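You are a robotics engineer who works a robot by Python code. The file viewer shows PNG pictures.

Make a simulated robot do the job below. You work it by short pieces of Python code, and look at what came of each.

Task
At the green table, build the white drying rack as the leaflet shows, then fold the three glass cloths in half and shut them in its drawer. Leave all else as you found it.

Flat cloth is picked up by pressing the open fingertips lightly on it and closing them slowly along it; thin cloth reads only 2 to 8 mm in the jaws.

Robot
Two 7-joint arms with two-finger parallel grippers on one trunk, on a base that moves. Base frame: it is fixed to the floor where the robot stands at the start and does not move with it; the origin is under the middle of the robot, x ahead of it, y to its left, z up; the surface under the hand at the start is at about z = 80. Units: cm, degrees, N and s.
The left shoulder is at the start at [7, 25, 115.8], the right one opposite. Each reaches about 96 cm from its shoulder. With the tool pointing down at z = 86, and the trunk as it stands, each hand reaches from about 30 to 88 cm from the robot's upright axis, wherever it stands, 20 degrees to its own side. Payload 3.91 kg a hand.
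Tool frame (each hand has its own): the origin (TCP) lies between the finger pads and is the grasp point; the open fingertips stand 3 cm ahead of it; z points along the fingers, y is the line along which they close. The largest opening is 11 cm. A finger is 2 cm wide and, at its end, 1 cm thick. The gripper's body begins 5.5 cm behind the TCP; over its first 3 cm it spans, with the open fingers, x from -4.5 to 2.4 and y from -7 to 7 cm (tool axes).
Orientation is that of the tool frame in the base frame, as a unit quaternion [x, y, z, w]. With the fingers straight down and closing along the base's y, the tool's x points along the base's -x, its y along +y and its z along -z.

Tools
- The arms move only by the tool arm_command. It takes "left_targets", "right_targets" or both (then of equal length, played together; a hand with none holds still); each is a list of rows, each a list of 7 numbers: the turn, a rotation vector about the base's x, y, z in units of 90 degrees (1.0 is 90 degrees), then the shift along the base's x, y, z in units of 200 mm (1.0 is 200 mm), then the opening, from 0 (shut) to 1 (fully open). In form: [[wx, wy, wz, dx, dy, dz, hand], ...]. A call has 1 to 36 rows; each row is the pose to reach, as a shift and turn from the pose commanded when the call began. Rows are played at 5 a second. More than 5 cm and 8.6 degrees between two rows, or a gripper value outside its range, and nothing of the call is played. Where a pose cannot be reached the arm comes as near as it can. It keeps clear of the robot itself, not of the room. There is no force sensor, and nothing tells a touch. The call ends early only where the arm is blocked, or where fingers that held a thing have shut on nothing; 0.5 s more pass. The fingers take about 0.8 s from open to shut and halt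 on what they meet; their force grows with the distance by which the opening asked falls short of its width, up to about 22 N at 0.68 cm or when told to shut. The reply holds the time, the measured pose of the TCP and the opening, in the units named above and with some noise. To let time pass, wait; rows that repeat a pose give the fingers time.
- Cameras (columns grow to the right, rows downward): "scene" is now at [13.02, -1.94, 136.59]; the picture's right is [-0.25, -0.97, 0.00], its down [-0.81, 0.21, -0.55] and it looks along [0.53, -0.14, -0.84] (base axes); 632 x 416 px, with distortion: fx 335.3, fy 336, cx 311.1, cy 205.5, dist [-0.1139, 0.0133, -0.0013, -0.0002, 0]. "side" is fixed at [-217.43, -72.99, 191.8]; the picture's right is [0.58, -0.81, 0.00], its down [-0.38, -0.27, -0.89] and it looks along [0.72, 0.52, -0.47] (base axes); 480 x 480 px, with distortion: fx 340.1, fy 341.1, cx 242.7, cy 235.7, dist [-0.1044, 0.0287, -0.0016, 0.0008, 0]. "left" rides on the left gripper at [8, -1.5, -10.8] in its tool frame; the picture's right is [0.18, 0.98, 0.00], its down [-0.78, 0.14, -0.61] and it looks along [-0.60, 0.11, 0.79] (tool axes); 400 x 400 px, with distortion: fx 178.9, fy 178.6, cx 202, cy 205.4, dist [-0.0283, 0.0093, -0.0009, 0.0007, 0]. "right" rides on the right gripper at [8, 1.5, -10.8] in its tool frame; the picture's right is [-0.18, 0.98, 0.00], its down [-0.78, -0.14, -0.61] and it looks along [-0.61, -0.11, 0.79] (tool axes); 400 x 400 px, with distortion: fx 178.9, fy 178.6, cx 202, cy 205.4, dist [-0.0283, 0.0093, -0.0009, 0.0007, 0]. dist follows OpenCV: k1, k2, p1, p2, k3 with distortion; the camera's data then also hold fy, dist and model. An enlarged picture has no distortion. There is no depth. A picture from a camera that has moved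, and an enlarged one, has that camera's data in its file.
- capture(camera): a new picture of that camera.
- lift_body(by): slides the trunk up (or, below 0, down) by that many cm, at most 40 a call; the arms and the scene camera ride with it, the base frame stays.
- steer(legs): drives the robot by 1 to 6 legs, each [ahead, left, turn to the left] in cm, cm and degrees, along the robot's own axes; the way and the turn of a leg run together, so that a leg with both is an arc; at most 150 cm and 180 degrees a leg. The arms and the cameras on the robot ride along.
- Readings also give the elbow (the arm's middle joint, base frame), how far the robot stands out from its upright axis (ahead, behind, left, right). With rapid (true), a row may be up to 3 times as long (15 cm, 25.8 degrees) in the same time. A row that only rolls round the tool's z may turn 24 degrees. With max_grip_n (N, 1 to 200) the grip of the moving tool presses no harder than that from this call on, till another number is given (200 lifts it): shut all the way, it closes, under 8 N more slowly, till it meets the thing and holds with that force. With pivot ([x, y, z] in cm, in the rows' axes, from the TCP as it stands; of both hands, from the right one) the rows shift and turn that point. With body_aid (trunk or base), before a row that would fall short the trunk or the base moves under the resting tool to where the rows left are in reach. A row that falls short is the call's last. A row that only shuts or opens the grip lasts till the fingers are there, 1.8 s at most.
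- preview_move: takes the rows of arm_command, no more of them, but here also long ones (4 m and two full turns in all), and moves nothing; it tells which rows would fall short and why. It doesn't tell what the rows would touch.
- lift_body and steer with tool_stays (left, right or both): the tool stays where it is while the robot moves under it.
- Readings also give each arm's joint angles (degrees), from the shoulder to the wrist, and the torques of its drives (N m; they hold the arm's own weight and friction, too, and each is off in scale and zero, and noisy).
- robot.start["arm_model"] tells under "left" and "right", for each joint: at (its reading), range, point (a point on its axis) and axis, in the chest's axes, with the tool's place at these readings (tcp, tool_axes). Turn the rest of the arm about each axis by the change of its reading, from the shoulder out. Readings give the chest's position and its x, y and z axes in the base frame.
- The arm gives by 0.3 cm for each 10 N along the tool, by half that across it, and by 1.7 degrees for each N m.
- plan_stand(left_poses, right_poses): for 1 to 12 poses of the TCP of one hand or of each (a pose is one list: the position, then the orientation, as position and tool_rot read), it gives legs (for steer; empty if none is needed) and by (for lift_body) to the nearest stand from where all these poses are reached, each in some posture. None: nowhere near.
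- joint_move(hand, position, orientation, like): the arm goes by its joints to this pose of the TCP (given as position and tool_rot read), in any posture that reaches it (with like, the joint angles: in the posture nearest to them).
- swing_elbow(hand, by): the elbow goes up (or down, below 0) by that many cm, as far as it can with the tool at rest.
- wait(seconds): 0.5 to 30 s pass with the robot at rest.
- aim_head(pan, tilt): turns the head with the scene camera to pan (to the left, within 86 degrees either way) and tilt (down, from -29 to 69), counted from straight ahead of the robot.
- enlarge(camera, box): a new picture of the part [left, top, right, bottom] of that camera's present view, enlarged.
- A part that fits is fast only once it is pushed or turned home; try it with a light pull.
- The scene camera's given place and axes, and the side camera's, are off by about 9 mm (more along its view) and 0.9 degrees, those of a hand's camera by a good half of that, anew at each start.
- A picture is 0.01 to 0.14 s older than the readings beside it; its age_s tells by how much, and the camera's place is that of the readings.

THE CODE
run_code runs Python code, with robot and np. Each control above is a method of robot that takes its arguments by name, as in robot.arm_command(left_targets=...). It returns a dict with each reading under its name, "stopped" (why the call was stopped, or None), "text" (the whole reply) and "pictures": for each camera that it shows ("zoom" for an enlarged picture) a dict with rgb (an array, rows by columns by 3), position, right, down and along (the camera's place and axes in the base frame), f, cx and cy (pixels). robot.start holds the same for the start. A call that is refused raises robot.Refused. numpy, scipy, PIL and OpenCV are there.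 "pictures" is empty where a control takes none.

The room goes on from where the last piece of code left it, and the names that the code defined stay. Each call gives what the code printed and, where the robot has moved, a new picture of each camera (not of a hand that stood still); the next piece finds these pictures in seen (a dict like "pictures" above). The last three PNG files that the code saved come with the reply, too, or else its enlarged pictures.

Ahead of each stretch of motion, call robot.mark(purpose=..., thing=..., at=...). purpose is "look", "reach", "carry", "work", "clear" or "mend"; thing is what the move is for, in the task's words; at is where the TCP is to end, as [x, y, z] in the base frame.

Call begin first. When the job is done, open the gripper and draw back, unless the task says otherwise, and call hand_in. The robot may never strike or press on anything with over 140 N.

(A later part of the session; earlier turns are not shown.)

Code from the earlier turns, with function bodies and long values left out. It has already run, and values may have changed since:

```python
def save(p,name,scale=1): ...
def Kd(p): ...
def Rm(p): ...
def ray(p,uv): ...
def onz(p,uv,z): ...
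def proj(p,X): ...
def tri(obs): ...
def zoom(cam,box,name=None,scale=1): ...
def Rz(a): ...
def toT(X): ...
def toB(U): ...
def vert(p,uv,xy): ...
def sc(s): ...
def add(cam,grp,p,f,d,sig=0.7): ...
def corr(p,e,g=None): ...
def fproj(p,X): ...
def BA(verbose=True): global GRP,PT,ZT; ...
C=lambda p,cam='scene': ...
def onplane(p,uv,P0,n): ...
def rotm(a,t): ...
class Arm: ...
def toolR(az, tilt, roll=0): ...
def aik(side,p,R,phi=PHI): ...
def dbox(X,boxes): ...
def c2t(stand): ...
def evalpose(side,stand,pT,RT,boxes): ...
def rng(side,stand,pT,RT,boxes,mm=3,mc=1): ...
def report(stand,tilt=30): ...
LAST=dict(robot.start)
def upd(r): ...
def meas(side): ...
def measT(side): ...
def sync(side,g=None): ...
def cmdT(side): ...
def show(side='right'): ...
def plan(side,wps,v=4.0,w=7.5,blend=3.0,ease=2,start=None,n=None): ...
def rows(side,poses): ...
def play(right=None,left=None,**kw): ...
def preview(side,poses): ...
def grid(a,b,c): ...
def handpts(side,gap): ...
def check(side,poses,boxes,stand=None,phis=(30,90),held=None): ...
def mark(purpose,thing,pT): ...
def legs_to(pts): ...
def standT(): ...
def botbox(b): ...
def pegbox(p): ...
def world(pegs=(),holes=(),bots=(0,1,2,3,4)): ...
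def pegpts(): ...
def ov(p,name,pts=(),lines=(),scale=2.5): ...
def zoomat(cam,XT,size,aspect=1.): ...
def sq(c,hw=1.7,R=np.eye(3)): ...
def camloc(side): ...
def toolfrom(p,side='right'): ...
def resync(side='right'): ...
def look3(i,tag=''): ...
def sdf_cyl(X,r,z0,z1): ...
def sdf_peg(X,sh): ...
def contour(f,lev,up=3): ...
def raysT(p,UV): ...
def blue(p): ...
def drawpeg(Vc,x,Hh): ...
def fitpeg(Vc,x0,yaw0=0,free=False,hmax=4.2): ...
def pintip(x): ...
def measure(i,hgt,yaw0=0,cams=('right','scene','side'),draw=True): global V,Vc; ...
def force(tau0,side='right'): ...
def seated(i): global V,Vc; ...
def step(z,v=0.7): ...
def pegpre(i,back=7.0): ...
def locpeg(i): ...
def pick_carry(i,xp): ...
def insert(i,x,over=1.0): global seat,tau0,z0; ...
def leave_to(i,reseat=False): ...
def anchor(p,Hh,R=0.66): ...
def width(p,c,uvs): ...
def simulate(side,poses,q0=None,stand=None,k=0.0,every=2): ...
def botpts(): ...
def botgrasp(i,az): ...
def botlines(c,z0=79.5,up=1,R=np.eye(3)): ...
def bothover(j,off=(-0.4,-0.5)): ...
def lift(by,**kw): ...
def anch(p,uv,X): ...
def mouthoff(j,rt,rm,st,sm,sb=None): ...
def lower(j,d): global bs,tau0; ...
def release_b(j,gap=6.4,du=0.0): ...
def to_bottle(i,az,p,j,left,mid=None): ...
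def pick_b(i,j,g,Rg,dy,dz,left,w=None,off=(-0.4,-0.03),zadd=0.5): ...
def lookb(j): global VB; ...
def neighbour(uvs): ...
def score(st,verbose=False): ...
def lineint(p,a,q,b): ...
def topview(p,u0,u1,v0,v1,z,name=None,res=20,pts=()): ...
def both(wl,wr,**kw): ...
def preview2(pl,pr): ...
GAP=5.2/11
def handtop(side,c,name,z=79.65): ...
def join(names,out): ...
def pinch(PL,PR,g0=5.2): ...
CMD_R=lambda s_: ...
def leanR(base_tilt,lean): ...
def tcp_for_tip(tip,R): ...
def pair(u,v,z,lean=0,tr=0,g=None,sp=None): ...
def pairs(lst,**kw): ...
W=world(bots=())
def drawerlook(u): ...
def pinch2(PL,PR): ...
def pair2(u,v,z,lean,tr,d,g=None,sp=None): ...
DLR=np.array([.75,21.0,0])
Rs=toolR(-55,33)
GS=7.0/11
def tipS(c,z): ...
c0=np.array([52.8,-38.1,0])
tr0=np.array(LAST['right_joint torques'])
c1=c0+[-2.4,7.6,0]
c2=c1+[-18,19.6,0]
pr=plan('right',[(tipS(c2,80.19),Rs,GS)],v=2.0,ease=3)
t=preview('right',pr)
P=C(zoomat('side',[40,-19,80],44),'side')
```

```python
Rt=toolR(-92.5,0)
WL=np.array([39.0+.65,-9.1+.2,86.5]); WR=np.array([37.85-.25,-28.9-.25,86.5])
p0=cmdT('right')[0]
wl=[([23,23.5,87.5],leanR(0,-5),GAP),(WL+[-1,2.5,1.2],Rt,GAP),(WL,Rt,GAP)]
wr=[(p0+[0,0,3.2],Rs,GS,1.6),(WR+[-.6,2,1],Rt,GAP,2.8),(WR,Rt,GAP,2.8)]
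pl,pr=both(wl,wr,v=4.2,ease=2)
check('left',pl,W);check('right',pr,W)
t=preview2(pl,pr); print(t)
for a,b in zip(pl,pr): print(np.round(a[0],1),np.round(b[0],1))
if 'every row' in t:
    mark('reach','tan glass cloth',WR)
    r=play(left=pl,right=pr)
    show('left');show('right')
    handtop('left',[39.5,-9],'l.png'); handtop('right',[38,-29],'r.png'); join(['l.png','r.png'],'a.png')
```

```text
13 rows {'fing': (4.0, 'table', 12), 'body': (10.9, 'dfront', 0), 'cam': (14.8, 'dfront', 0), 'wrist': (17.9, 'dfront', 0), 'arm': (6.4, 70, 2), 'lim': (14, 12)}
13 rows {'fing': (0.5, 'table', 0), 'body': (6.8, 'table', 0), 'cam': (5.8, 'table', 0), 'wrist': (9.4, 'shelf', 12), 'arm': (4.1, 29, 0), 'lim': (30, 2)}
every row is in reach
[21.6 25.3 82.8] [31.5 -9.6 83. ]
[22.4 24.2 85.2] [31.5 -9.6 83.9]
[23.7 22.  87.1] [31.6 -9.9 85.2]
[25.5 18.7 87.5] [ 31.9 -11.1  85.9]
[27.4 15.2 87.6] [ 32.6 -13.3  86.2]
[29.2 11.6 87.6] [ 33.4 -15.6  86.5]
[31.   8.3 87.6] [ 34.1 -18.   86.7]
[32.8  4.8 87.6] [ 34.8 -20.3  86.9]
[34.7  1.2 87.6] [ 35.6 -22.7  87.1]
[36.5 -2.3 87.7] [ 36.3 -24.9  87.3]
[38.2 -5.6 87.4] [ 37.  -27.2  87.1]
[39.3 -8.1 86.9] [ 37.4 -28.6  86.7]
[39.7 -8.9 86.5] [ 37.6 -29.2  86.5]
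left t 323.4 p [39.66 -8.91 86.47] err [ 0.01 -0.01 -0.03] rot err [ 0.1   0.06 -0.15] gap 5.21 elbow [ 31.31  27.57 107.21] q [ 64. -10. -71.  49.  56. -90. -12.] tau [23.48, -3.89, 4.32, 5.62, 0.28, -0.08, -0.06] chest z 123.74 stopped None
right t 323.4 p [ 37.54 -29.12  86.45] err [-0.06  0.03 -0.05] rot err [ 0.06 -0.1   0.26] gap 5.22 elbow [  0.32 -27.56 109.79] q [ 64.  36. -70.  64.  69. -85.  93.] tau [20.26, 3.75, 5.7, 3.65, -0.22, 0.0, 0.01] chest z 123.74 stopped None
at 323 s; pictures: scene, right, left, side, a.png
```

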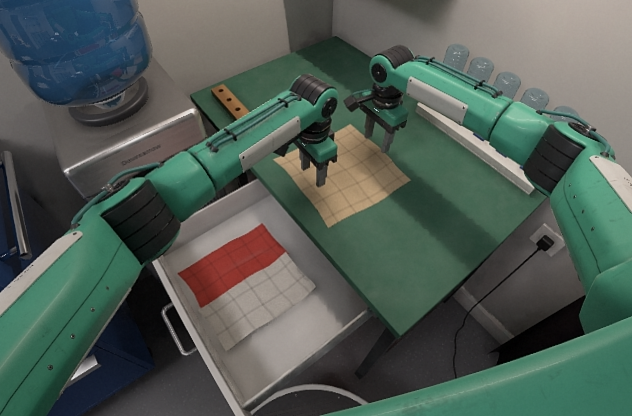

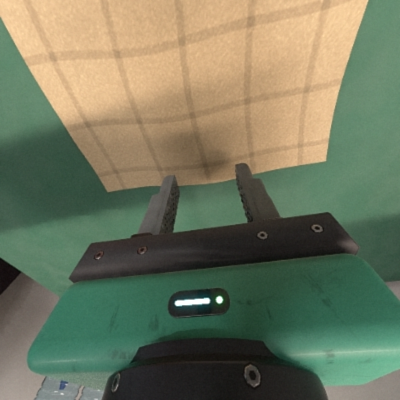

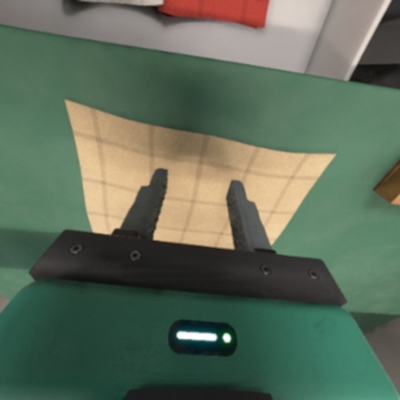

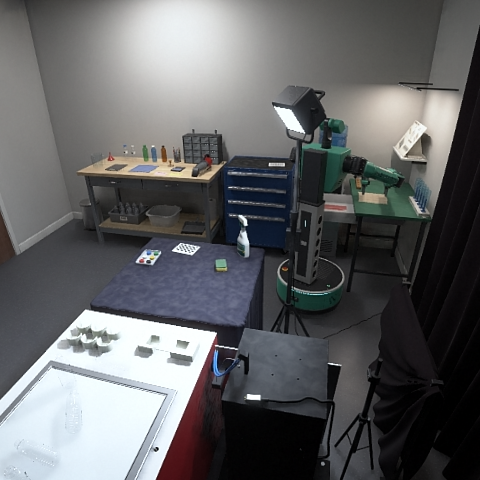

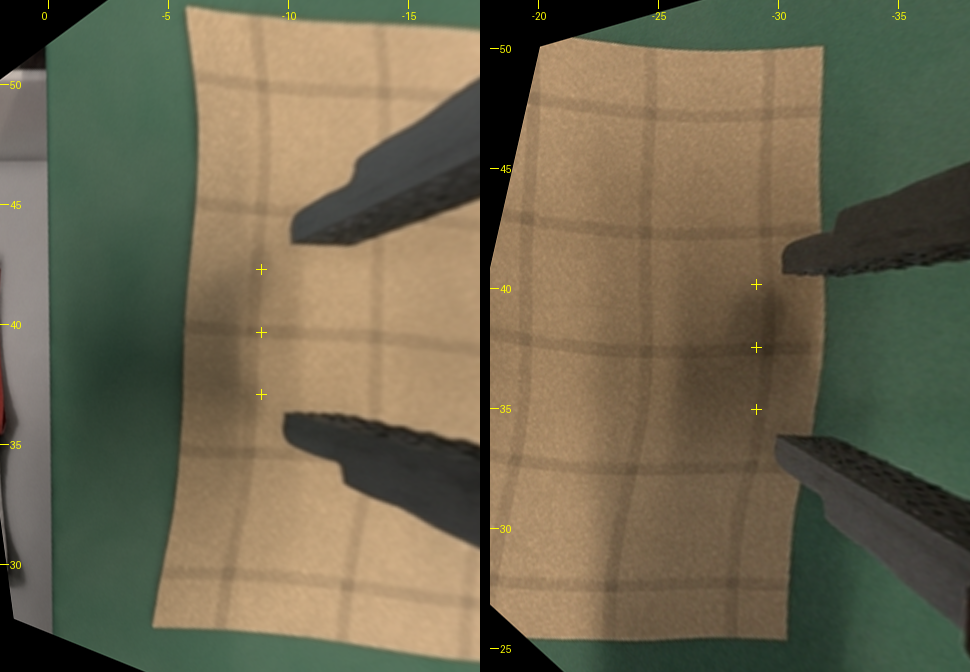

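```python
tl0=np.array(LAST['left_joint torques']); tr0=np.array(LAST['right_joint torques'])
PL=np.array([39.7,-8.65,82.85]); PR=np.array([37.45,-29.0,82.75])
mark('reach','tan glass cloth',PR)
pl,pr=both([(PL+[0,0,1],Rt,GAP,2.0),(PL,Rt,GAP,.7)],[(PR+[0,0,1],Rt,GAP,2.0),(PR,Rt,GAP,.7)],ease=1)
r=play(left=pl,right=pr)
show('left');show('right'); print(force(tl0,'left'),force(tr0,'right'))
ov(C(zoomat('scene',[38,-19,81],100,1.3)),'b.png',scale=1.5)
for nm,L in {'opt1':[(34,-24,93.3,0,0),(18,1,93.3,0,4),(12,4.6,90.5,0,6),(11,4.6,80,0,6),(15.5,4.6,76.3,8,6),(20,4.6,72.7,15,6),(23.5,4.6,69,20,6)],
             'opt2':[(37,-24,93.3,0,0),(31,1,93.3,0,4),(30,4.6,90.5,0,6),(29,4.6,82,0,6),(26.5,4.6,79.2,0,6),(21.4,4.6,76.2,0,6),(17,4.6,72.7,0,6),(13.9,4.6,69.7,3,6),(12.8,4.6,68.3,5,6)]}.items():
    a,b=pairs(L,v=3.3,ease=2); print(nm); check('left',a,W);check('right',b,W); print(preview2(a,b)); simulate('left',a,every=5); simulate('right',b,every=5)
```

```text
left t 324.6 p [39.65 -8.65 83.09] err [-0.05 -0.    0.24] rot err [ 0.16 -0.04 -0.15] gap 5.21 elbow [ 30.34  27.34 106.01] q [ 62. -11. -72.  46.  54. -86. -14.] tau [20.42, -4.11, 3.49, 5.03, 0.25, -0.09, -0.16] chest z 123.8 stopped None
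right t 324.6 p [ 37.44 -28.95  82.94] err [-0.01  0.05  0.19] rot err [-0.1  -0.06  0.26] gap 5.22 elbow [  0.62 -26.59 108.28] q [ 62.  34. -70.  61.  68. -82.  92.] tau [17.71, 3.48, 4.89, 2.3, 0.01, 0.27, 0.03] chest z 123.8 stopped None
[-0.41 -0.26 -4.39] [ 1.22  0.21 -4.6 ]
opt1
27 rows {'fing': (1.1, 'table', 0), 'body': (1.3, 'dfront', 26), 'cam': (3.6, 'dfront', 26), 'wrist': (5.5, 'dfront', 26), 'arm': (6.5, 75, 21), 'lim': (3, 16)}
27 rows {'fing': (1.0, 'table', 0), 'body': (1.7, 'table', 24), 'cam': (11.5, 'dfloor', 26), 'wrist': (4.5, 'table', 26), 'arm': (1.8, 29, 25), 'lim': (9, 17)}
every row is in reach
0 [39.43 -8.34 83.59] phi 60.0 q [ 63 -10 -73  47  56 -86 -13] E [ 31.  27. 106.] m 13.0
5 [34.22 -2.11 95.86] phi 60.0 q [  65    2  -70   80   61 -103    5] E [ 36.  34. 108.] m 12.0
10 [25.61 11.29 96.3 ] phi 60.0 q [  58   16  -71  113   64 -109   22] E [ 37.  45. 104.] m 6.0
15 [16.12 23.58 95.07] phi 60.0 q [  51   26  -76  138   62 -112   38] E [ 36.  52. 101.] m 3.0
20 [13.13 25.6  82.27] phi 60.0 q [ 41  31 -89 132  44 -97  32] E [32. 58. 97.] m 12.0
25 [24.68 25.6  72.42] phi 75.0 q [ 43  37 -85 105  67 -76   1] E [ 33.  61. 100.] m 39.0
26 [25.28 25.6  71.82] phi 75.0 q [ 43  37 -85 103  68 -76  -1] E [ 33.  61. 100.] m 39.0
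0 [ 37.25 -28.72  83.52] phi 75.0 q [ 62  34 -70  61  68 -82  92] E [  1. -27. 108.] m 33.0
5 [ 33.26 -22.83  95.97] phi 75.0 q [ 68  42 -69  86  73 -94 105] E [ -3. -30. 113.] m 21.0
10 [24.7  -9.35 96.3 ] phi 75.0 q [ 64  44 -71 113  71 -99 129] E [ -5. -31. 111.] m 16.0
15 [15.22  2.92 94.99] phi 75.0 q [  63   38  -81  132   67 -103  156] E [ -1. -28. 109.] m 12.0
20 [12.46  4.91 82.14] phi 75.0 q [ 53  36 -93 126  51 -94 156] E [ -3. -26. 104.] m 16.0
25 [23.92  4.91 72.4 ] phi 75.0 q [ 53  19 -91  86  65 -93 135] E [  5. -18. 101.] m 22.0
26 [24.52  4.91 71.8 ] phi 75.0 q [ 53  18 -91  84  65 -93 134] E [  5. -17. 100.] m 22.0
opt2
25 rows {'fing': (0.6, 'dnear', 24), 'body': (1.3, 'dfront', 24), 'cam': (3.7, 'dfront', 24), 'wrist': (6.6, 'dfront', 24), 'arm': (6.5, 80, 21), 'lim': (14, 0)}
25 rows {'fing': (0.0, 'dnear', 24), 'body': (1.5, 'dnear', 24), 'cam': (5.8, 'dnear', 24), 'wrist': (4.9, 'table', 24), 'arm': (2.9, 29, 24), 'lim': (23, 20)}
every row is in reach
0 [39.59 -8.33 83.62] phi 60.0 q [ 63 -10 -73  46  56 -86 -14] E [ 31.  27. 106.] m 13.0
5 [37.38 -1.4  96.05] phi 60.0 q [  66    3  -69   77   61 -102    1] E [ 36.  35. 108.] m 13.0
10 [33.59 14.35 96.3 ] phi 60.0 q [  57   23  -65  109   64 -109   10] E [ 38.  49. 104.] m 6.0
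15 [30.3 25.6 89.7] phi 60.0 q [  42   37  -61  124   56 -105    7] E [ 33.  62. 100.] m 10.0
20 [20.76 25.6  78.06] phi 60.0 q [ 35  35 -79 123  41 -94  16] E [30. 62. 96.] m 21.0
24 [13.81 25.6  71.29] phi 55.0 q [ 29  32 -86 117  36 -86  19] E [27. 61. 93.] m 27.0
0 [ 37.42 -28.71  83.54] phi 75.0 q [ 62  34 -70  61  68 -82  92] E [  1. -27. 108.] m 33.0
5 [ 36.55 -22.17  96.11] phi 75.0 q [ 70  38 -71  80  73 -94 104] E [  0. -29. 113.] m 21.0
10 [32.8  -6.37 96.29] phi 75.0 q [ 69  33 -75 100  71 -98 128] E [  3. -27. 112.] m 17.0
15 [29.55  4.91 89.69] phi 75.0 q [ 65  24 -84 105  64 -97 145] E [  7. -22. 108.] m 18.0
20 [20.01  4.91 78.04] phi 75.0 q [ 53  30 -92 111  50 -88 149] E [ -0. -24. 103.] m 23.0
24 [13.06  4.91 71.27] phi 75.0 q [ 46  33 -97 111  45 -85 150] E [ -4. -24. 100.] m 22.0
at 325 s; pictures: scene, right, left, side, b.png
```

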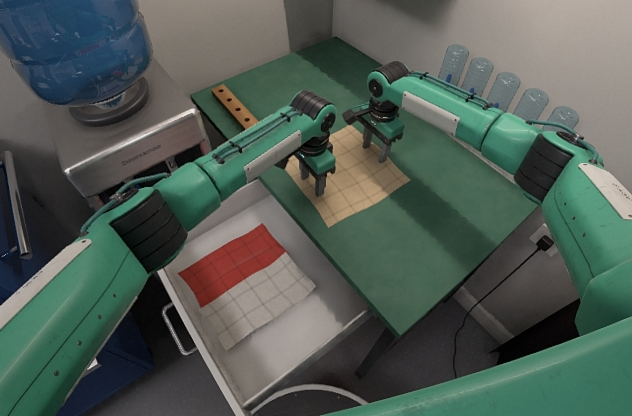

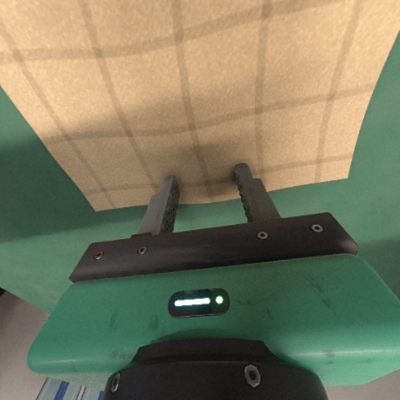

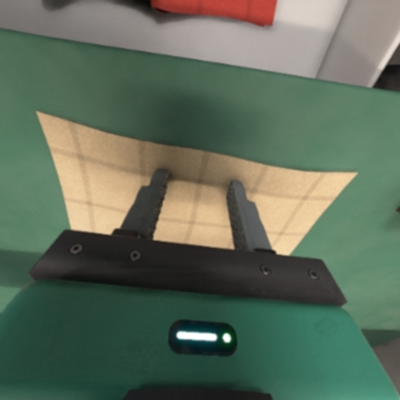

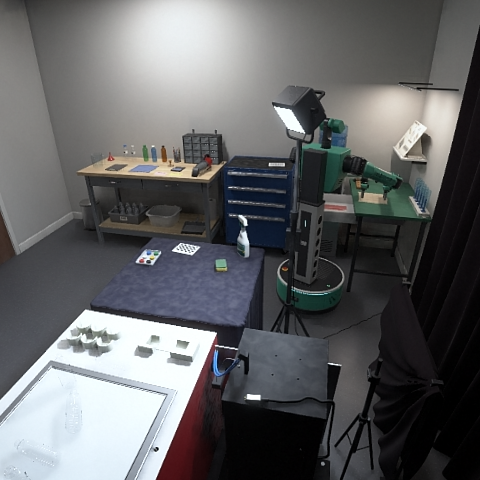

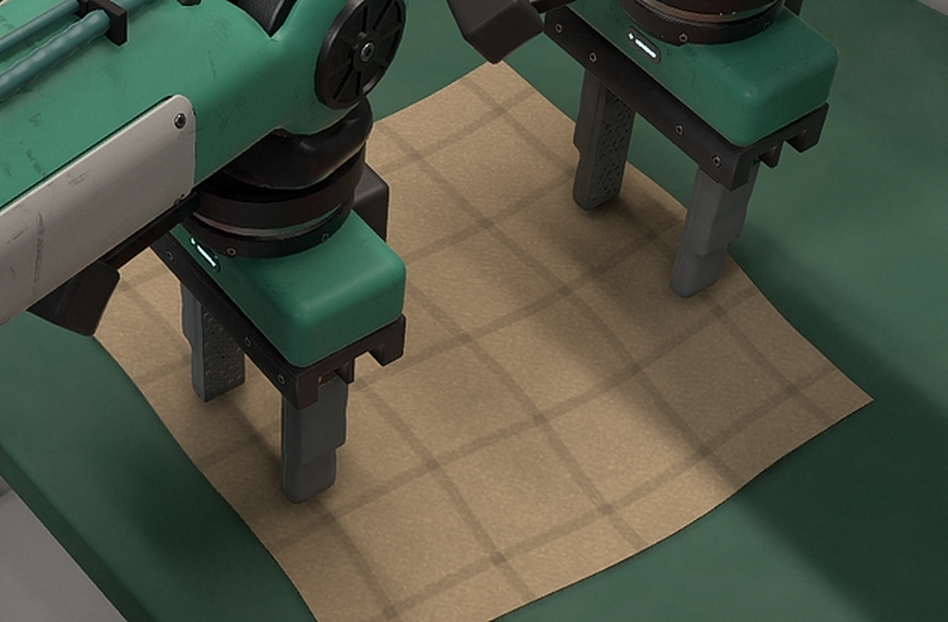

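```python
mark('work','tan glass cloth',PR)
r=pinch2(PL,PR)
show('left');show('right'); print(force(tl0,'left'),force(tr0,'right'))
ov(C(zoomat('side',[38,-19,81],40),'side'),'a.png',scale=1.5)
ov(C(zoomat('scene',[38,-19,81],100,1.3)),'b.png',scale=1.5)
```

```text
left t 332.4 p [39.68 -8.68 83.09] err [-0.02 -0.03  0.24] rot err [-0.06  0.1  -0.15] gap 0.33 elbow [ 30.34  27.34 105.9 ] q [ 62. -11. -72.  46.  54. -86. -14.] tau [20.14, -3.54, 3.65, 4.64, 0.49, -0.18, -0.05] chest z 123.77 stopped None
right t 332.4 p [ 37.5  -28.92  82.93] err [0.05 0.08 0.18] rot err [-0.13 -0.22  0.01] gap 0.41 elbow [  0.59 -26.68 108.19] q [ 62.  34. -70.  61.  68. -82.  92.] tau [17.03, 4.69, 4.71, 1.71, -0.24, -0.26, -0.08] chest z 123.77 stopped None
[-1.07  0.29 -4.7 ] [-1.39 -0.79 -4.23]
at 332 s; pictures: scene, right, left, side, a.png, b.png
```

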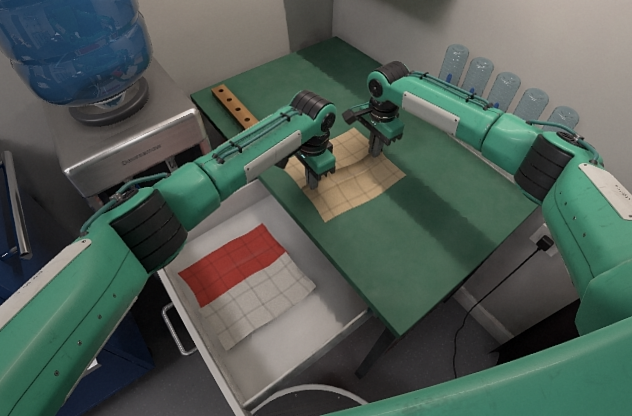

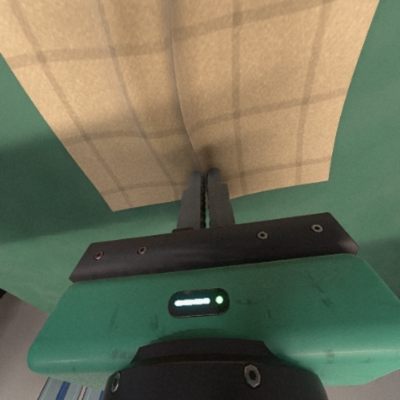

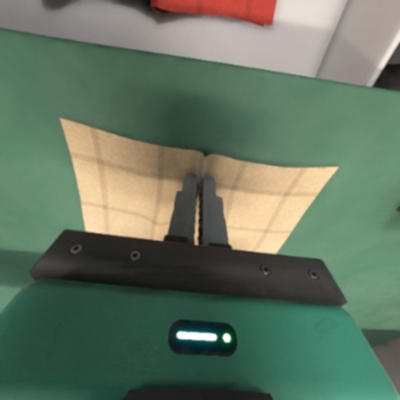

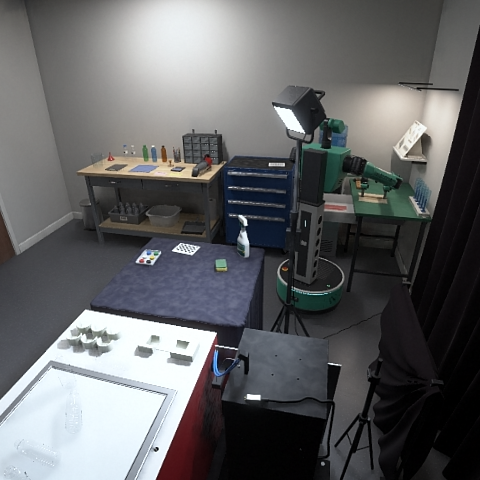

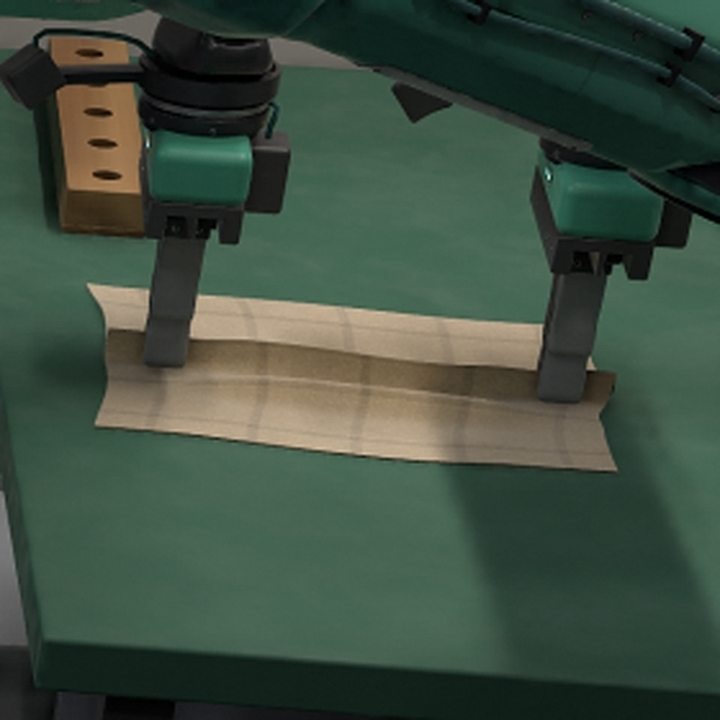

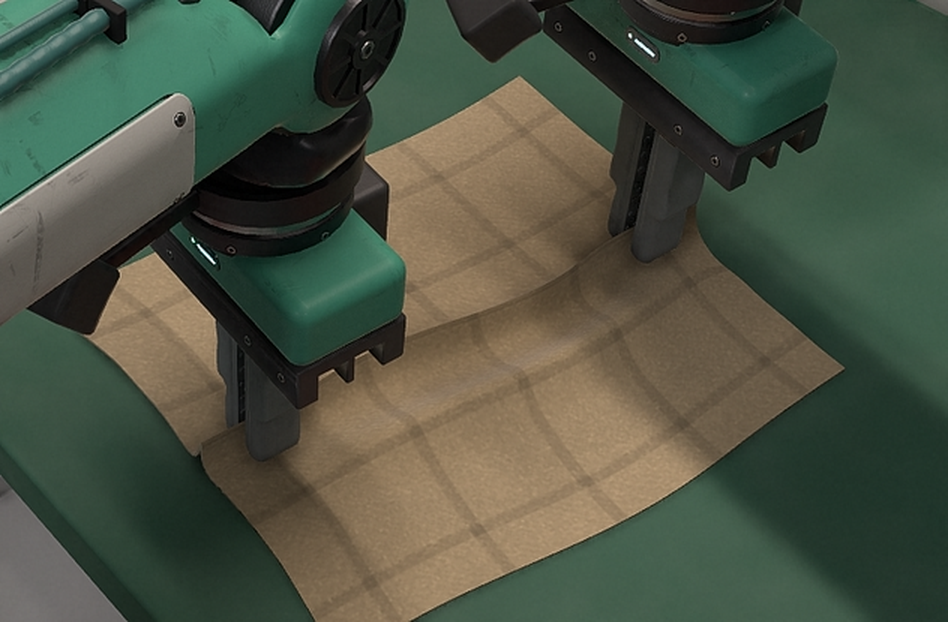

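```python
d0=PL-PR; print(d0,np.linalg.norm(d0))
def pair3(u,v,z,yaw,tr,d,sp=None):
    Y=Rz(np.radians(yaw)); Rr=Y@leanR(tr,0); Rl=Y@leanR(0,0); e=() if sp is None else (sp,)
    return (tcp_for_tip(np.array([u,v,z])+d,Rl),Rl,None)+e,(tcp_for_tip([u,v,z],Rr),Rr,None)+e
Wp=[pair3(37.45,-29,83,-2.5,0,d0,1.6),pair3(37.3,-28.6,90.5,-2.5,0,d0,2.4),pair3(36.8,-26,93.1,-2.2,0,.9*d0+.1*DLR,2.6),pair3(30,1,93.1,0,4,.25*d0+.75*DLR),pair3(27,4.4,90,0,6,DLR,2.8),pair3(20,4.6,83.5,0,6,DLR,2.8),pair3(11.6,4.6,81,0,6,DLR,2.2)]
pl,pr=both([w[0] for w in Wp],[w[1] for w in Wp],v=3.3,ease=3)
check('left',pl,W);check('right',pr,W)
t=preview2(pl,pr); print(t); simulate('left',pl,every=4); simulate('right',pr,every=4)
for a,b in zip(pl,pr): print(np.round(a[0],1),np.round(b[0],1),np.round(np.linalg.norm((a[0]+3*a[1][:,2])-(b[0]+3*b[1][:,2])),2))
```

```text
[ 2.25 20.35  0.1 ] 20.47425212309353
28 rows {'fing': (0.6, 'table', 0), 'body': (9.1, 'table', 0), 'cam': (12.6, 'table', 0), 'wrist': (15.6, 'table', 0), 'arm': (6.4, 59, 16), 'lim': (10, 27)}
28 rows {'fing': (0.5, 'table', 0), 'body': (9.0, 'table', 0), 'cam': (12.5, 'table', 0), 'wrist': (8.4, 'shelf', 5), 'arm': (3.5, 29, 20), 'lim': (14, 27)}
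every row is in reach
0 [39.7  -8.65 83.13] phi 60.0 q [ 63 -11 -74  45  56 -85 -14] E [ 30.  27. 106.] m 12.0
4 [39.63 -8.47 89.51] phi 60.0 q [ 66  -9 -71  52  58 -92 -11] E [ 32.  28. 108.] m 14.0
8 [38.14 -2.94 96.03] phi 60.0 q [  67    1  -69   73   61 -101   -3] E [ 36.  34. 109.] m 14.0
12 [34.63  9.49 96.15] phi 60.0 q [  60   17  -67  100   63 -107    7] E [ 38.  45. 105.] m 8.0
16 [30.77 21.44 95.5 ] phi 60.0 q [  51   32  -62  122   64 -110   12] E [ 36.  56. 103.] m 5.0
20 [23.67 25.52 89.21] phi 60.0 q [  42   36  -69  131   54 -106   18] E [33. 60. 99.] m 9.0
24 [15.41 25.6  84.91] phi 60.0 q [  42   32  -85  134   46 -101   30] E [32. 58. 98.] m 10.0
27 [12.35 25.6  84.  ] phi 60.0 q [  43   29  -91  134   44 -100   36] E [33. 56. 98.] m 10.0
0 [ 37.45 -29.    83.03] phi 75.0 q [ 62  33 -70  60  68 -82  92] E [  1. -27. 108.] m 33.0
4 [ 37.38 -28.82  89.29] phi 75.0 q [ 66  36 -70  66  70 -87  94] E [  0. -28. 111.] m 28.0
8 [ 36.18 -23.56  95.9 ] phi 75.0 q [ 70  39 -70  79  73 -94 104] E [ -0. -29. 113.] m 21.0
12 [ 33.06 -11.05  96.1 ] phi 75.0 q [ 68  36 -73  97  71 -97 123] E [  1. -28. 112.] m 18.0
16 [29.64  0.85 95.44] phi 75.0 q [ 69  29 -79 107  70 -99 141] E [  5. -25. 111.] m 16.0
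20 [22.81  4.83 89.1 ] phi 75.0 q [ 62  29 -86 117  61 -98 151] E [  3. -25. 107.] m 17.0
24 [14.66  4.91 84.89] phi 75.0 q [ 56  35 -91 126  53 -96 156] E [ -2. -26. 105.] m 16.0
27 [11.6   4.91 83.98] phi 75.0 q [ 54  37 -93 130  50 -95 158] E [ -4. -27. 104.] m 14.0
[39.7 -8.6 83.1] [ 37.4 -29.   83. ] 20.47
[39.7 -8.6 83.9] [ 37.4 -29.   83.8] 20.47
[39.7 -8.6 85.3] [ 37.4 -29.   85.2] 20.47
[39.7 -8.6 87.3] [ 37.4 -28.9  87.1] 20.48
[39.6 -8.5 89.5] [ 37.4 -28.8  89.3] 20.48
[39.5 -8.2 91.8] [ 37.3 -28.5  91.6] 20.5
[39.3 -7.3 93.8] [ 37.1 -27.7  93.7] 20.53
[38.9 -5.6 95.3] [ 36.8 -26.   95.2] 20.57
[38.1 -2.9 96. ] [ 36.2 -23.6  95.9] 20.72
[37.3  0.1 96.2] [ 35.4 -20.5  96.1] 20.74
[36.4  3.3 96.2] [ 34.6 -17.3  96.1] 20.73
[35.5  6.3 96.2] [ 33.9 -14.3  96.1] 20.72
[34.6  9.5 96.2] [ 33.1 -11.   96.1] 20.71
[33.7 12.7 96.1] [32.3 -8.  96.1] 20.86
[32.8 15.8 96.1] [31.5 -4.8 96.1] 20.85
[31.9 18.9 96. ] [30.7 -1.7 96. ] 20.84
[30.8 21.4 95.5] [29.6  0.8 95.4] 20.84
[29.4 23.5 94.5] [28.3  3.  94.3] 20.88
[27.6 24.8 92.9] [26.6  4.1 92.7] 20.95
[25.7 25.4 91.1] [24.8  4.7 91. ] 21.0
[23.7 25.5 89.2] [22.8  4.8 89.1] 21.01
[21.7 25.6 87.6] [20.8  4.9 87.5] 21.02
[19.6 25.6 86.4] [18.8  4.9 86.3] 21.02
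[17.5 25.6 85.5] [16.7  4.9 85.5] 21.02
[15.4 25.6 84.9] [14.7  4.9 84.9] 21.01
[13.8 25.6 84.4] [12.9  4.9 84.4] 21.02
[12.7 25.6 84.1] [12.   4.9 84.1] 21.01
[12.3 25.6 84. ] [11.6  4.9 84. ] 21.01
at 332 s; pictures: scene, side
```

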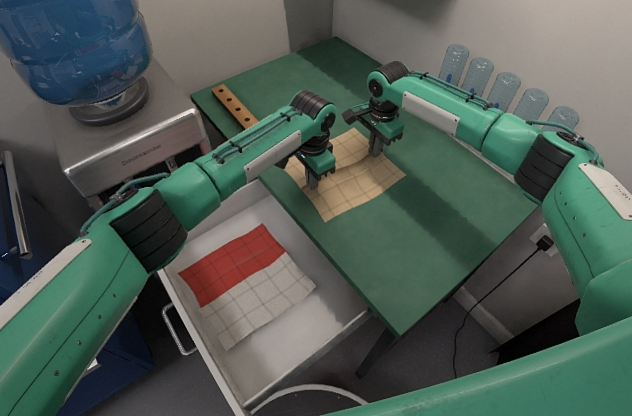

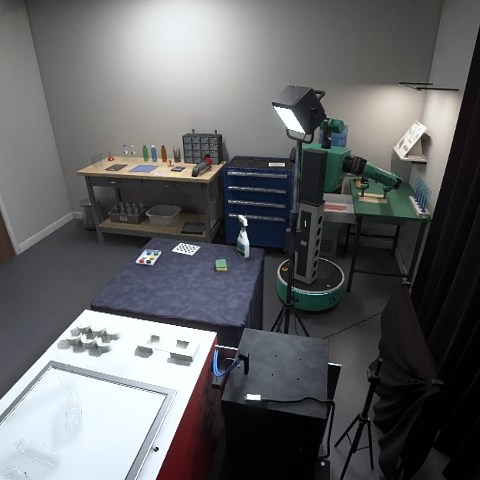

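```python
mark('carry','tan glass cloth',pr[-1][0])
r=play(left=pl,right=pr)
show('left');show('right')
drawerlook(16)
```

```text
left t 338.3 p [12.36 25.71 84.16] err [0.01 0.11 0.16] rot err [-0.38  0.16 -0.27] gap 0.23 elbow [33.18 56.03 98.1 ] q [  44.   29.  -92.  135.   44. -100.   37.] tau [10.34, 3.2, 2.86, 7.59, 1.08, -1.11, -0.02] chest z 123.73 stopped None
right t 338.3 p [11.64  5.28 84.13] err [0.04 0.37 0.15] rot err [0.47 0.05 0.27] gap 0.24 elbow [ -5.16 -25.91 102.1 ] q [ 49.  37. -87. 130.  48. -99. 155.] tau [12.41, 6.54, 4.64, 3.91, -0.69, -1.1, 0.05] chest z 123.73 stopped None
at 339 s; pictures: scene, right, left, side, a.png, b.png
```

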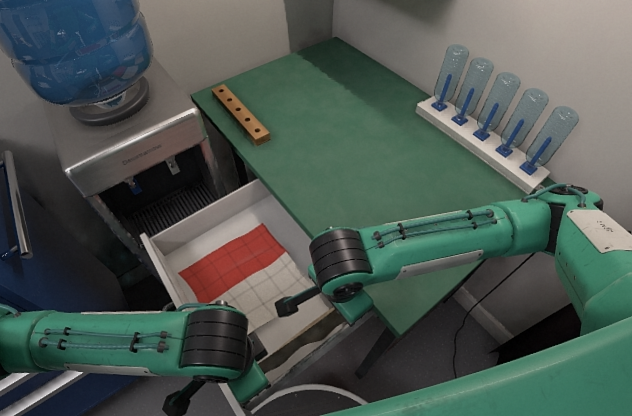

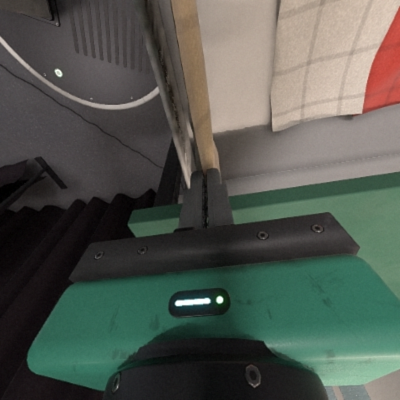

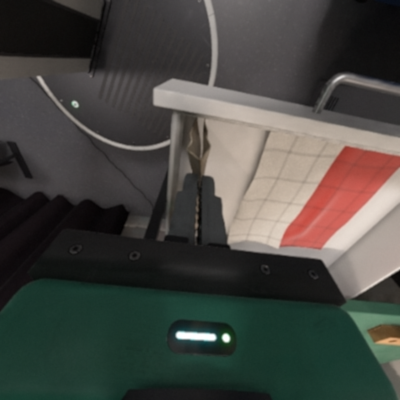

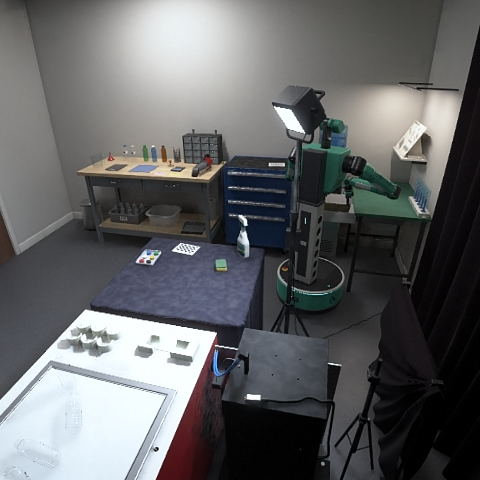

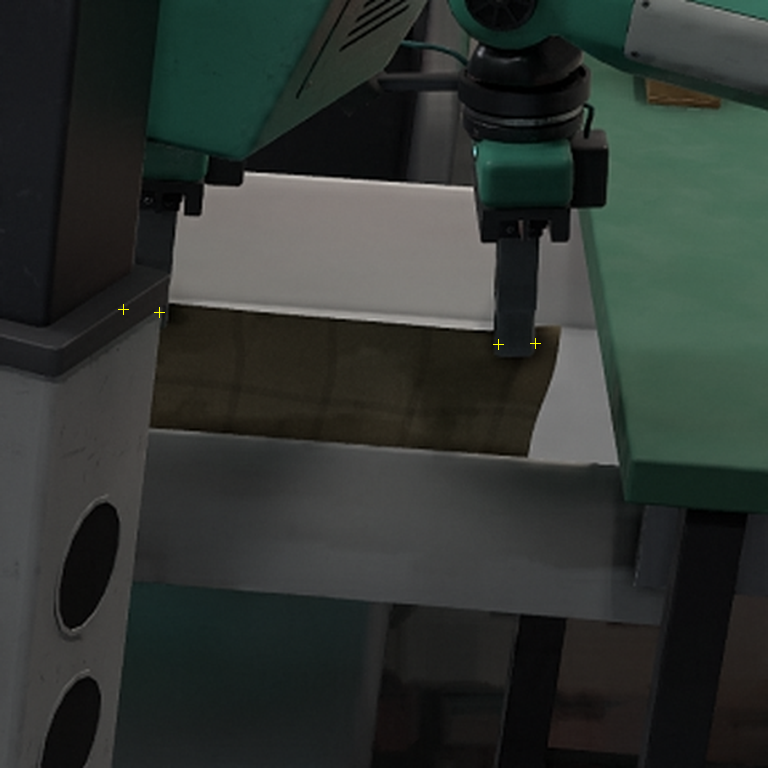

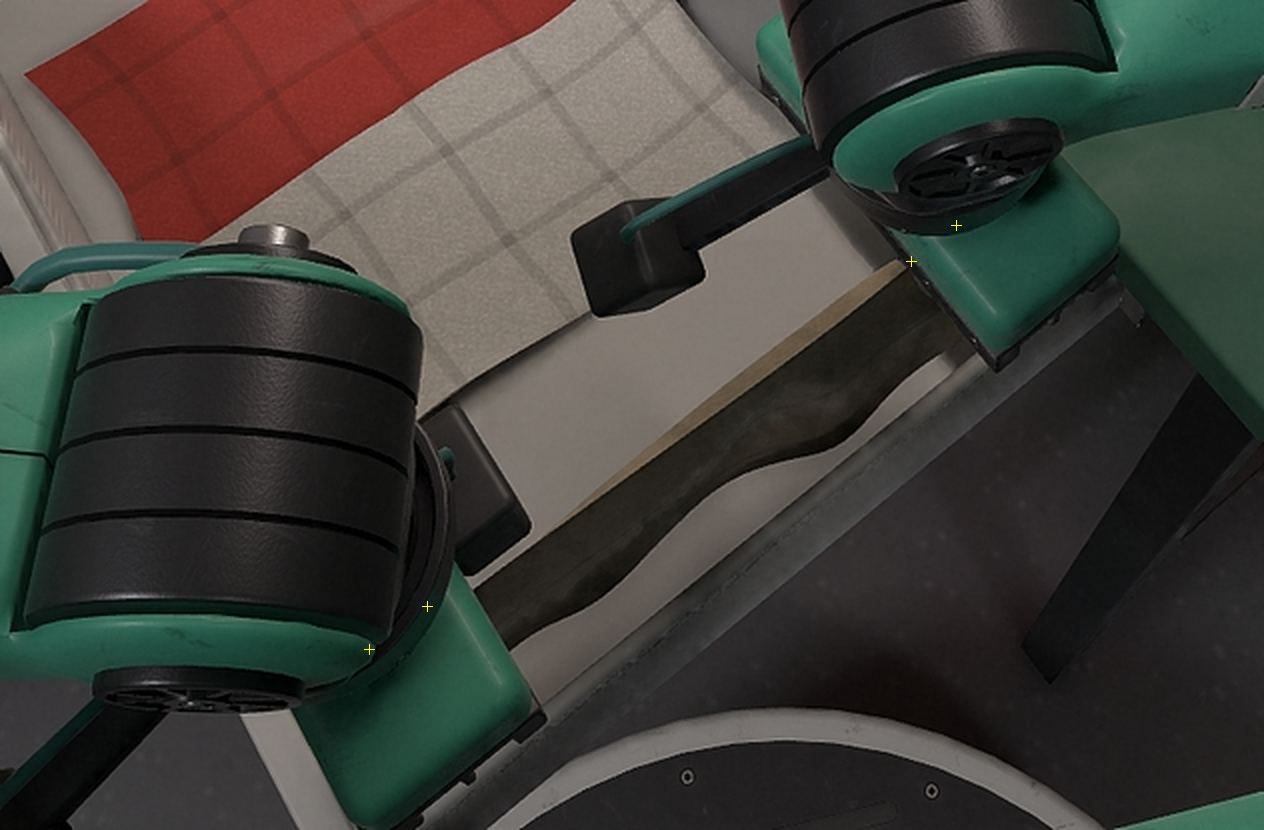

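```python
DLR=np.array([.75,20.7,0])
pl,pr=pairs([(11.6,4.8,79.0,2,6,None,1.6),(16.2,4.8,76.1,10,6),(20.3,4.8,72.8,18,6),(23.2,4.8,70.1,22,6),(24.0,4.8,69.0,22,6,None,1.2)],v=2.0,ease=2)
check('left',pl,W);check('right',pr,W)
t=preview2(pl,pr); print(t); simulate('right',pr,every=4); simulate('left',pl,every=4)
if 'every row' in t:
    mark('work','tan glass cloth',pr[-1][0])
    r=play(left=pl,right=pr)
    show('left');show('right')
    drawerlook(20)
    P=C(zoom('right',[40,0,300,260]),'right'); topview(P,6,38,-2,22,66.9,'c.png',res=26)
```

```text
13 rows {'fing': (2.1, 'dfloor', 12), 'body': (1.4, 'dfront', 9), 'cam': (3.5, 'dfront', 12), 'wrist': (5.3, 'dfront', 12), 'arm': (6.5, 75, 3), 'lim': (10, 0)}
13 rows {'fing': (2.0, 'dfloor', 12), 'body': (1.9, 'table', 7), 'cam': (11.3, 'dfloor', 12), 'wrist': (4.4, 'table', 12), 'arm': (2.0, 29, 9), 'lim': (15, 0)}
every row is in reach
0 [11.62  4.95 83.61] phi 70.0 q [ 48  37 -87 129  48 -98 154] E [ -5. -26. 102.] m 15.0
4 [15.85  5.11 79.53] phi 70.0 q [ 49  31 -87 115  55 -98 148] E [ -2. -23. 101.] m 17.0
8 [21.88  5.11 75.03] phi 70.0 q [ 50  22 -86  94  62 -99 137] E [  3. -19. 100.] m 16.0
12 [25.12  5.11 71.77] phi 70.0 q [ 50  16 -86  81  63 -97 131] E [  5. -16.  99.] m 18.0
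0 [12.37 25.58 83.63] phi 60.0 q [  43   29  -91  134   44 -100   35] E [33. 56. 98.] m 10.0
4 [16.61 25.5  79.54] phi 60.0 q [ 36  35 -81 125  50 -92  20] E [30. 61. 97.] m 19.0
8 [22.64 25.5  75.04] phi 60.0 q [ 31  35 -69 110  60 -89   1] E [28. 62. 95.] m 26.0
12 [25.87 25.5  71.78] phi 60.0 q [ 30  34 -66 101  63 -87  -8] E [28. 62. 94.] m 28.0
left t 342.0 p [25.9  25.64 71.78] err [ 0.03  0.14 -0.  ] rot err [-0.44  0.19 -0.25] gap 0.23 elbow [ 33.27  61.44 100.01] q [ 44.  37. -85. 102.  71. -75.  -3.] tau [13.86, 4.39, 4.82, 5.78, 0.77, -0.32, -0.11] chest z 123.71 stopped None
right t 342.0 p [25.13  5.32 71.78] err [0.02 0.21 0.01] rot err [-0.04 -0.01 -0.2 ] gap 0.24 elbow [  4.83 -16.2   98.79] q [ 50.  17. -86.  82.  63. -97. 132.] tau [16.65, -0.09, 4.71, 4.93, -0.35, -0.39, -0.08] chest z 123.71 stopped None
at 342 s; pictures: scene, right, left, side, a.png, b.png, c.png
```

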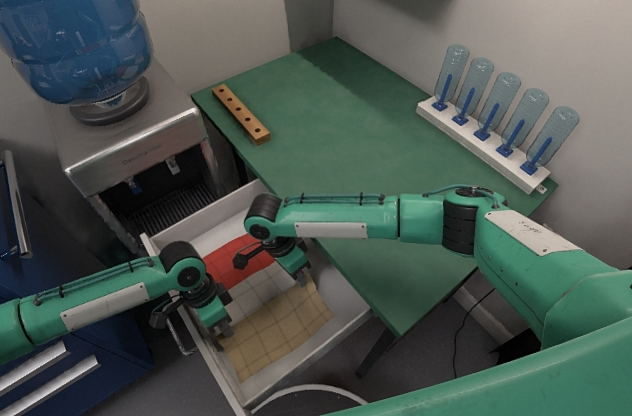

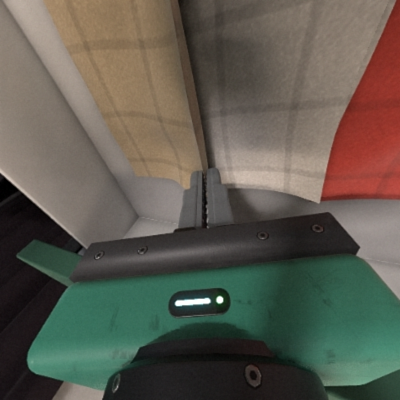

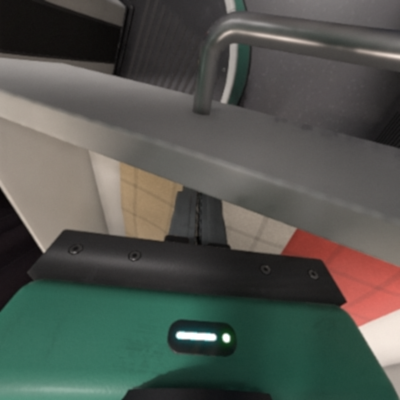

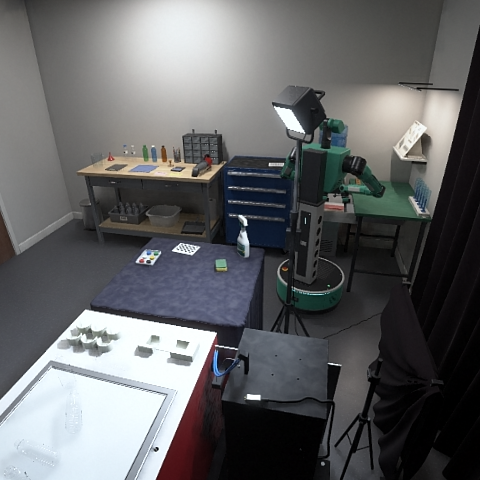

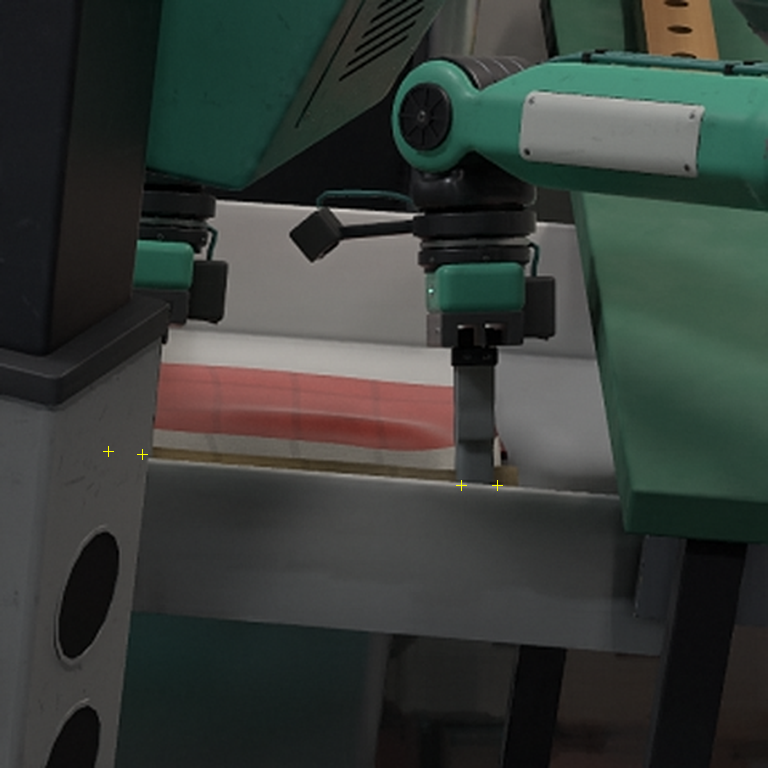

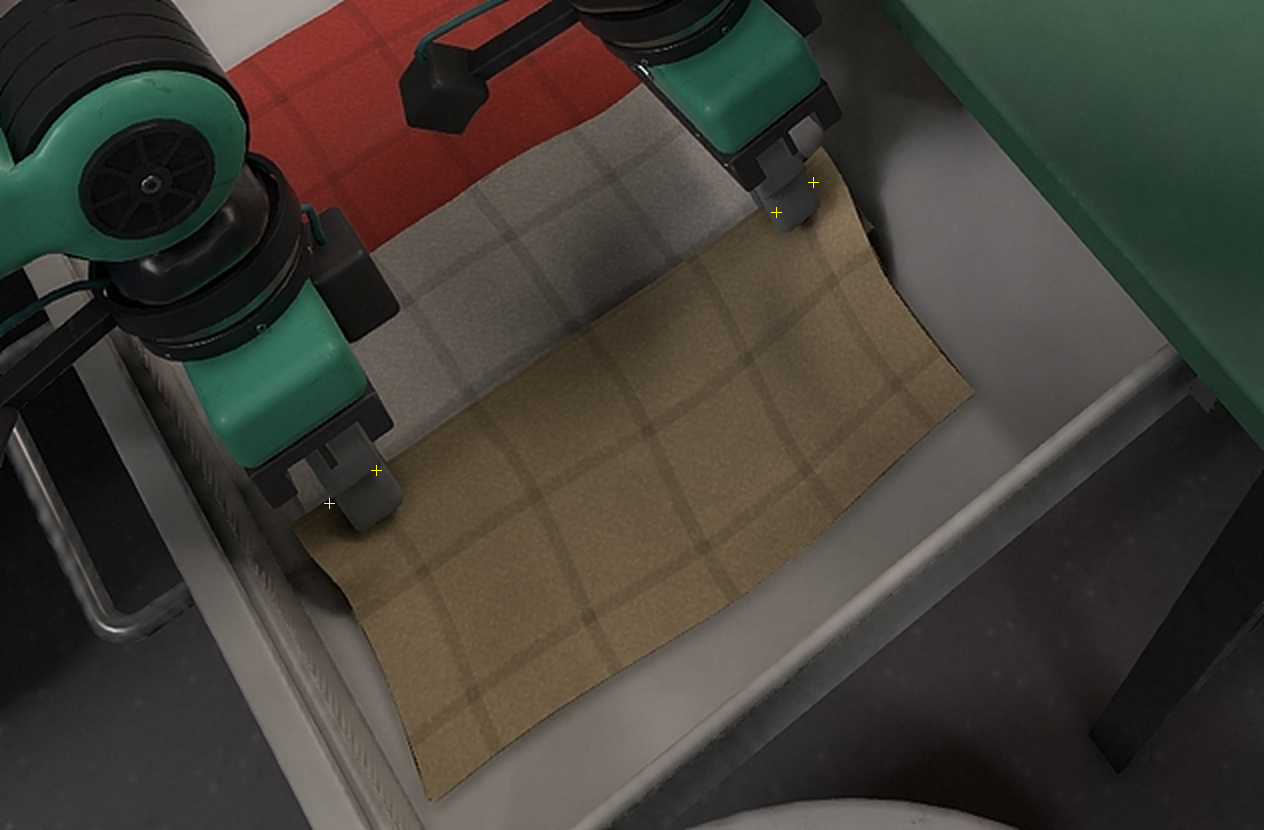

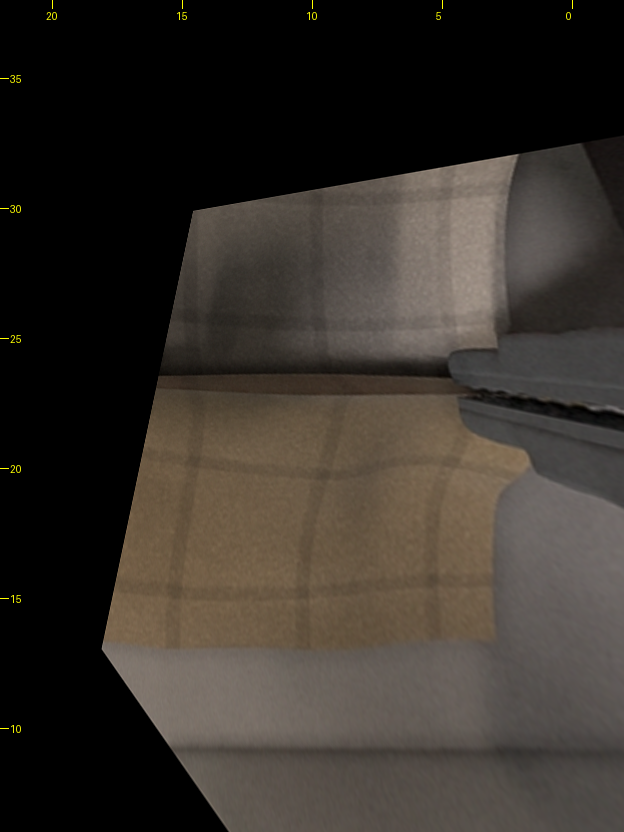

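```python
g=2.6/11
pl,pr=pairs([(24.6,4.8,69.5,22,6,g,0.35),(27,4.8,72.2,20,6,g,2.0),(27.6,4.8,80,8,6,g,3.3)],v=3.3,ease=2)
check('left',pl,W);check('right',pr,W)
t=preview2(pl,pr); print(t)
if 'every row' in t:
    mark('clear','tan glass cloth',pr[-1][0])
    r=play(left=pl,right=pr)
    show('left');show('right')
    drawerlook(24)
    P=C(zoom('right',[60,0,340,240]),'right'); topview(P,6,50,-2,24,66.9,'c.png',res=22)
```

```text
9 rows {'fing': (2.1, 'dfloor', 0), 'body': (1.4, 'dfront', 0), 'cam': (3.5, 'dfront', 0), 'wrist': (5.3, 'dfront', 0), 'arm': (6.9, 85, 3), 'lim': (27, 8)}
9 rows {'fing': (2.0, 'dfloor', 0), 'body': (1.9, 'table', 0), 'cam': (11.3, 'dfloor', 0), 'wrist': (4.5, 'table', 0), 'arm': (2.1, 29, 1), 'lim': (27, 8)}
every row is in reach
left t 345.0 p [28.73 25.57 82.97] err [-0.03  0.07 -0.  ] rot err [-0.25  0.4  -0.35] gap 2.57 elbow [ 36.35  62.33 105.08] q [ 53.  41. -83. 118.  65. -85.  10.] tau [15.31, 3.37, 6.91, 4.84, 0.35, -0.1, -0.03] chest z 123.78 stopped None
right t 345.0 p [28.04  5.18 82.87] err [ 0.02  0.07 -0.08] rot err [-0.39  0.16  0.26] gap 2.63 elbow [  5.45 -19.93 103.41] q [ 57.  21. -83.  98.  61. -99. 140.] tau [15.86, 0.26, 5.27, 4.08, -0.25, -0.14, -0.07] chest z 123.78 stopped None
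at 345 s; pictures: scene, right, left, side, a.png, b.png, c.png
```

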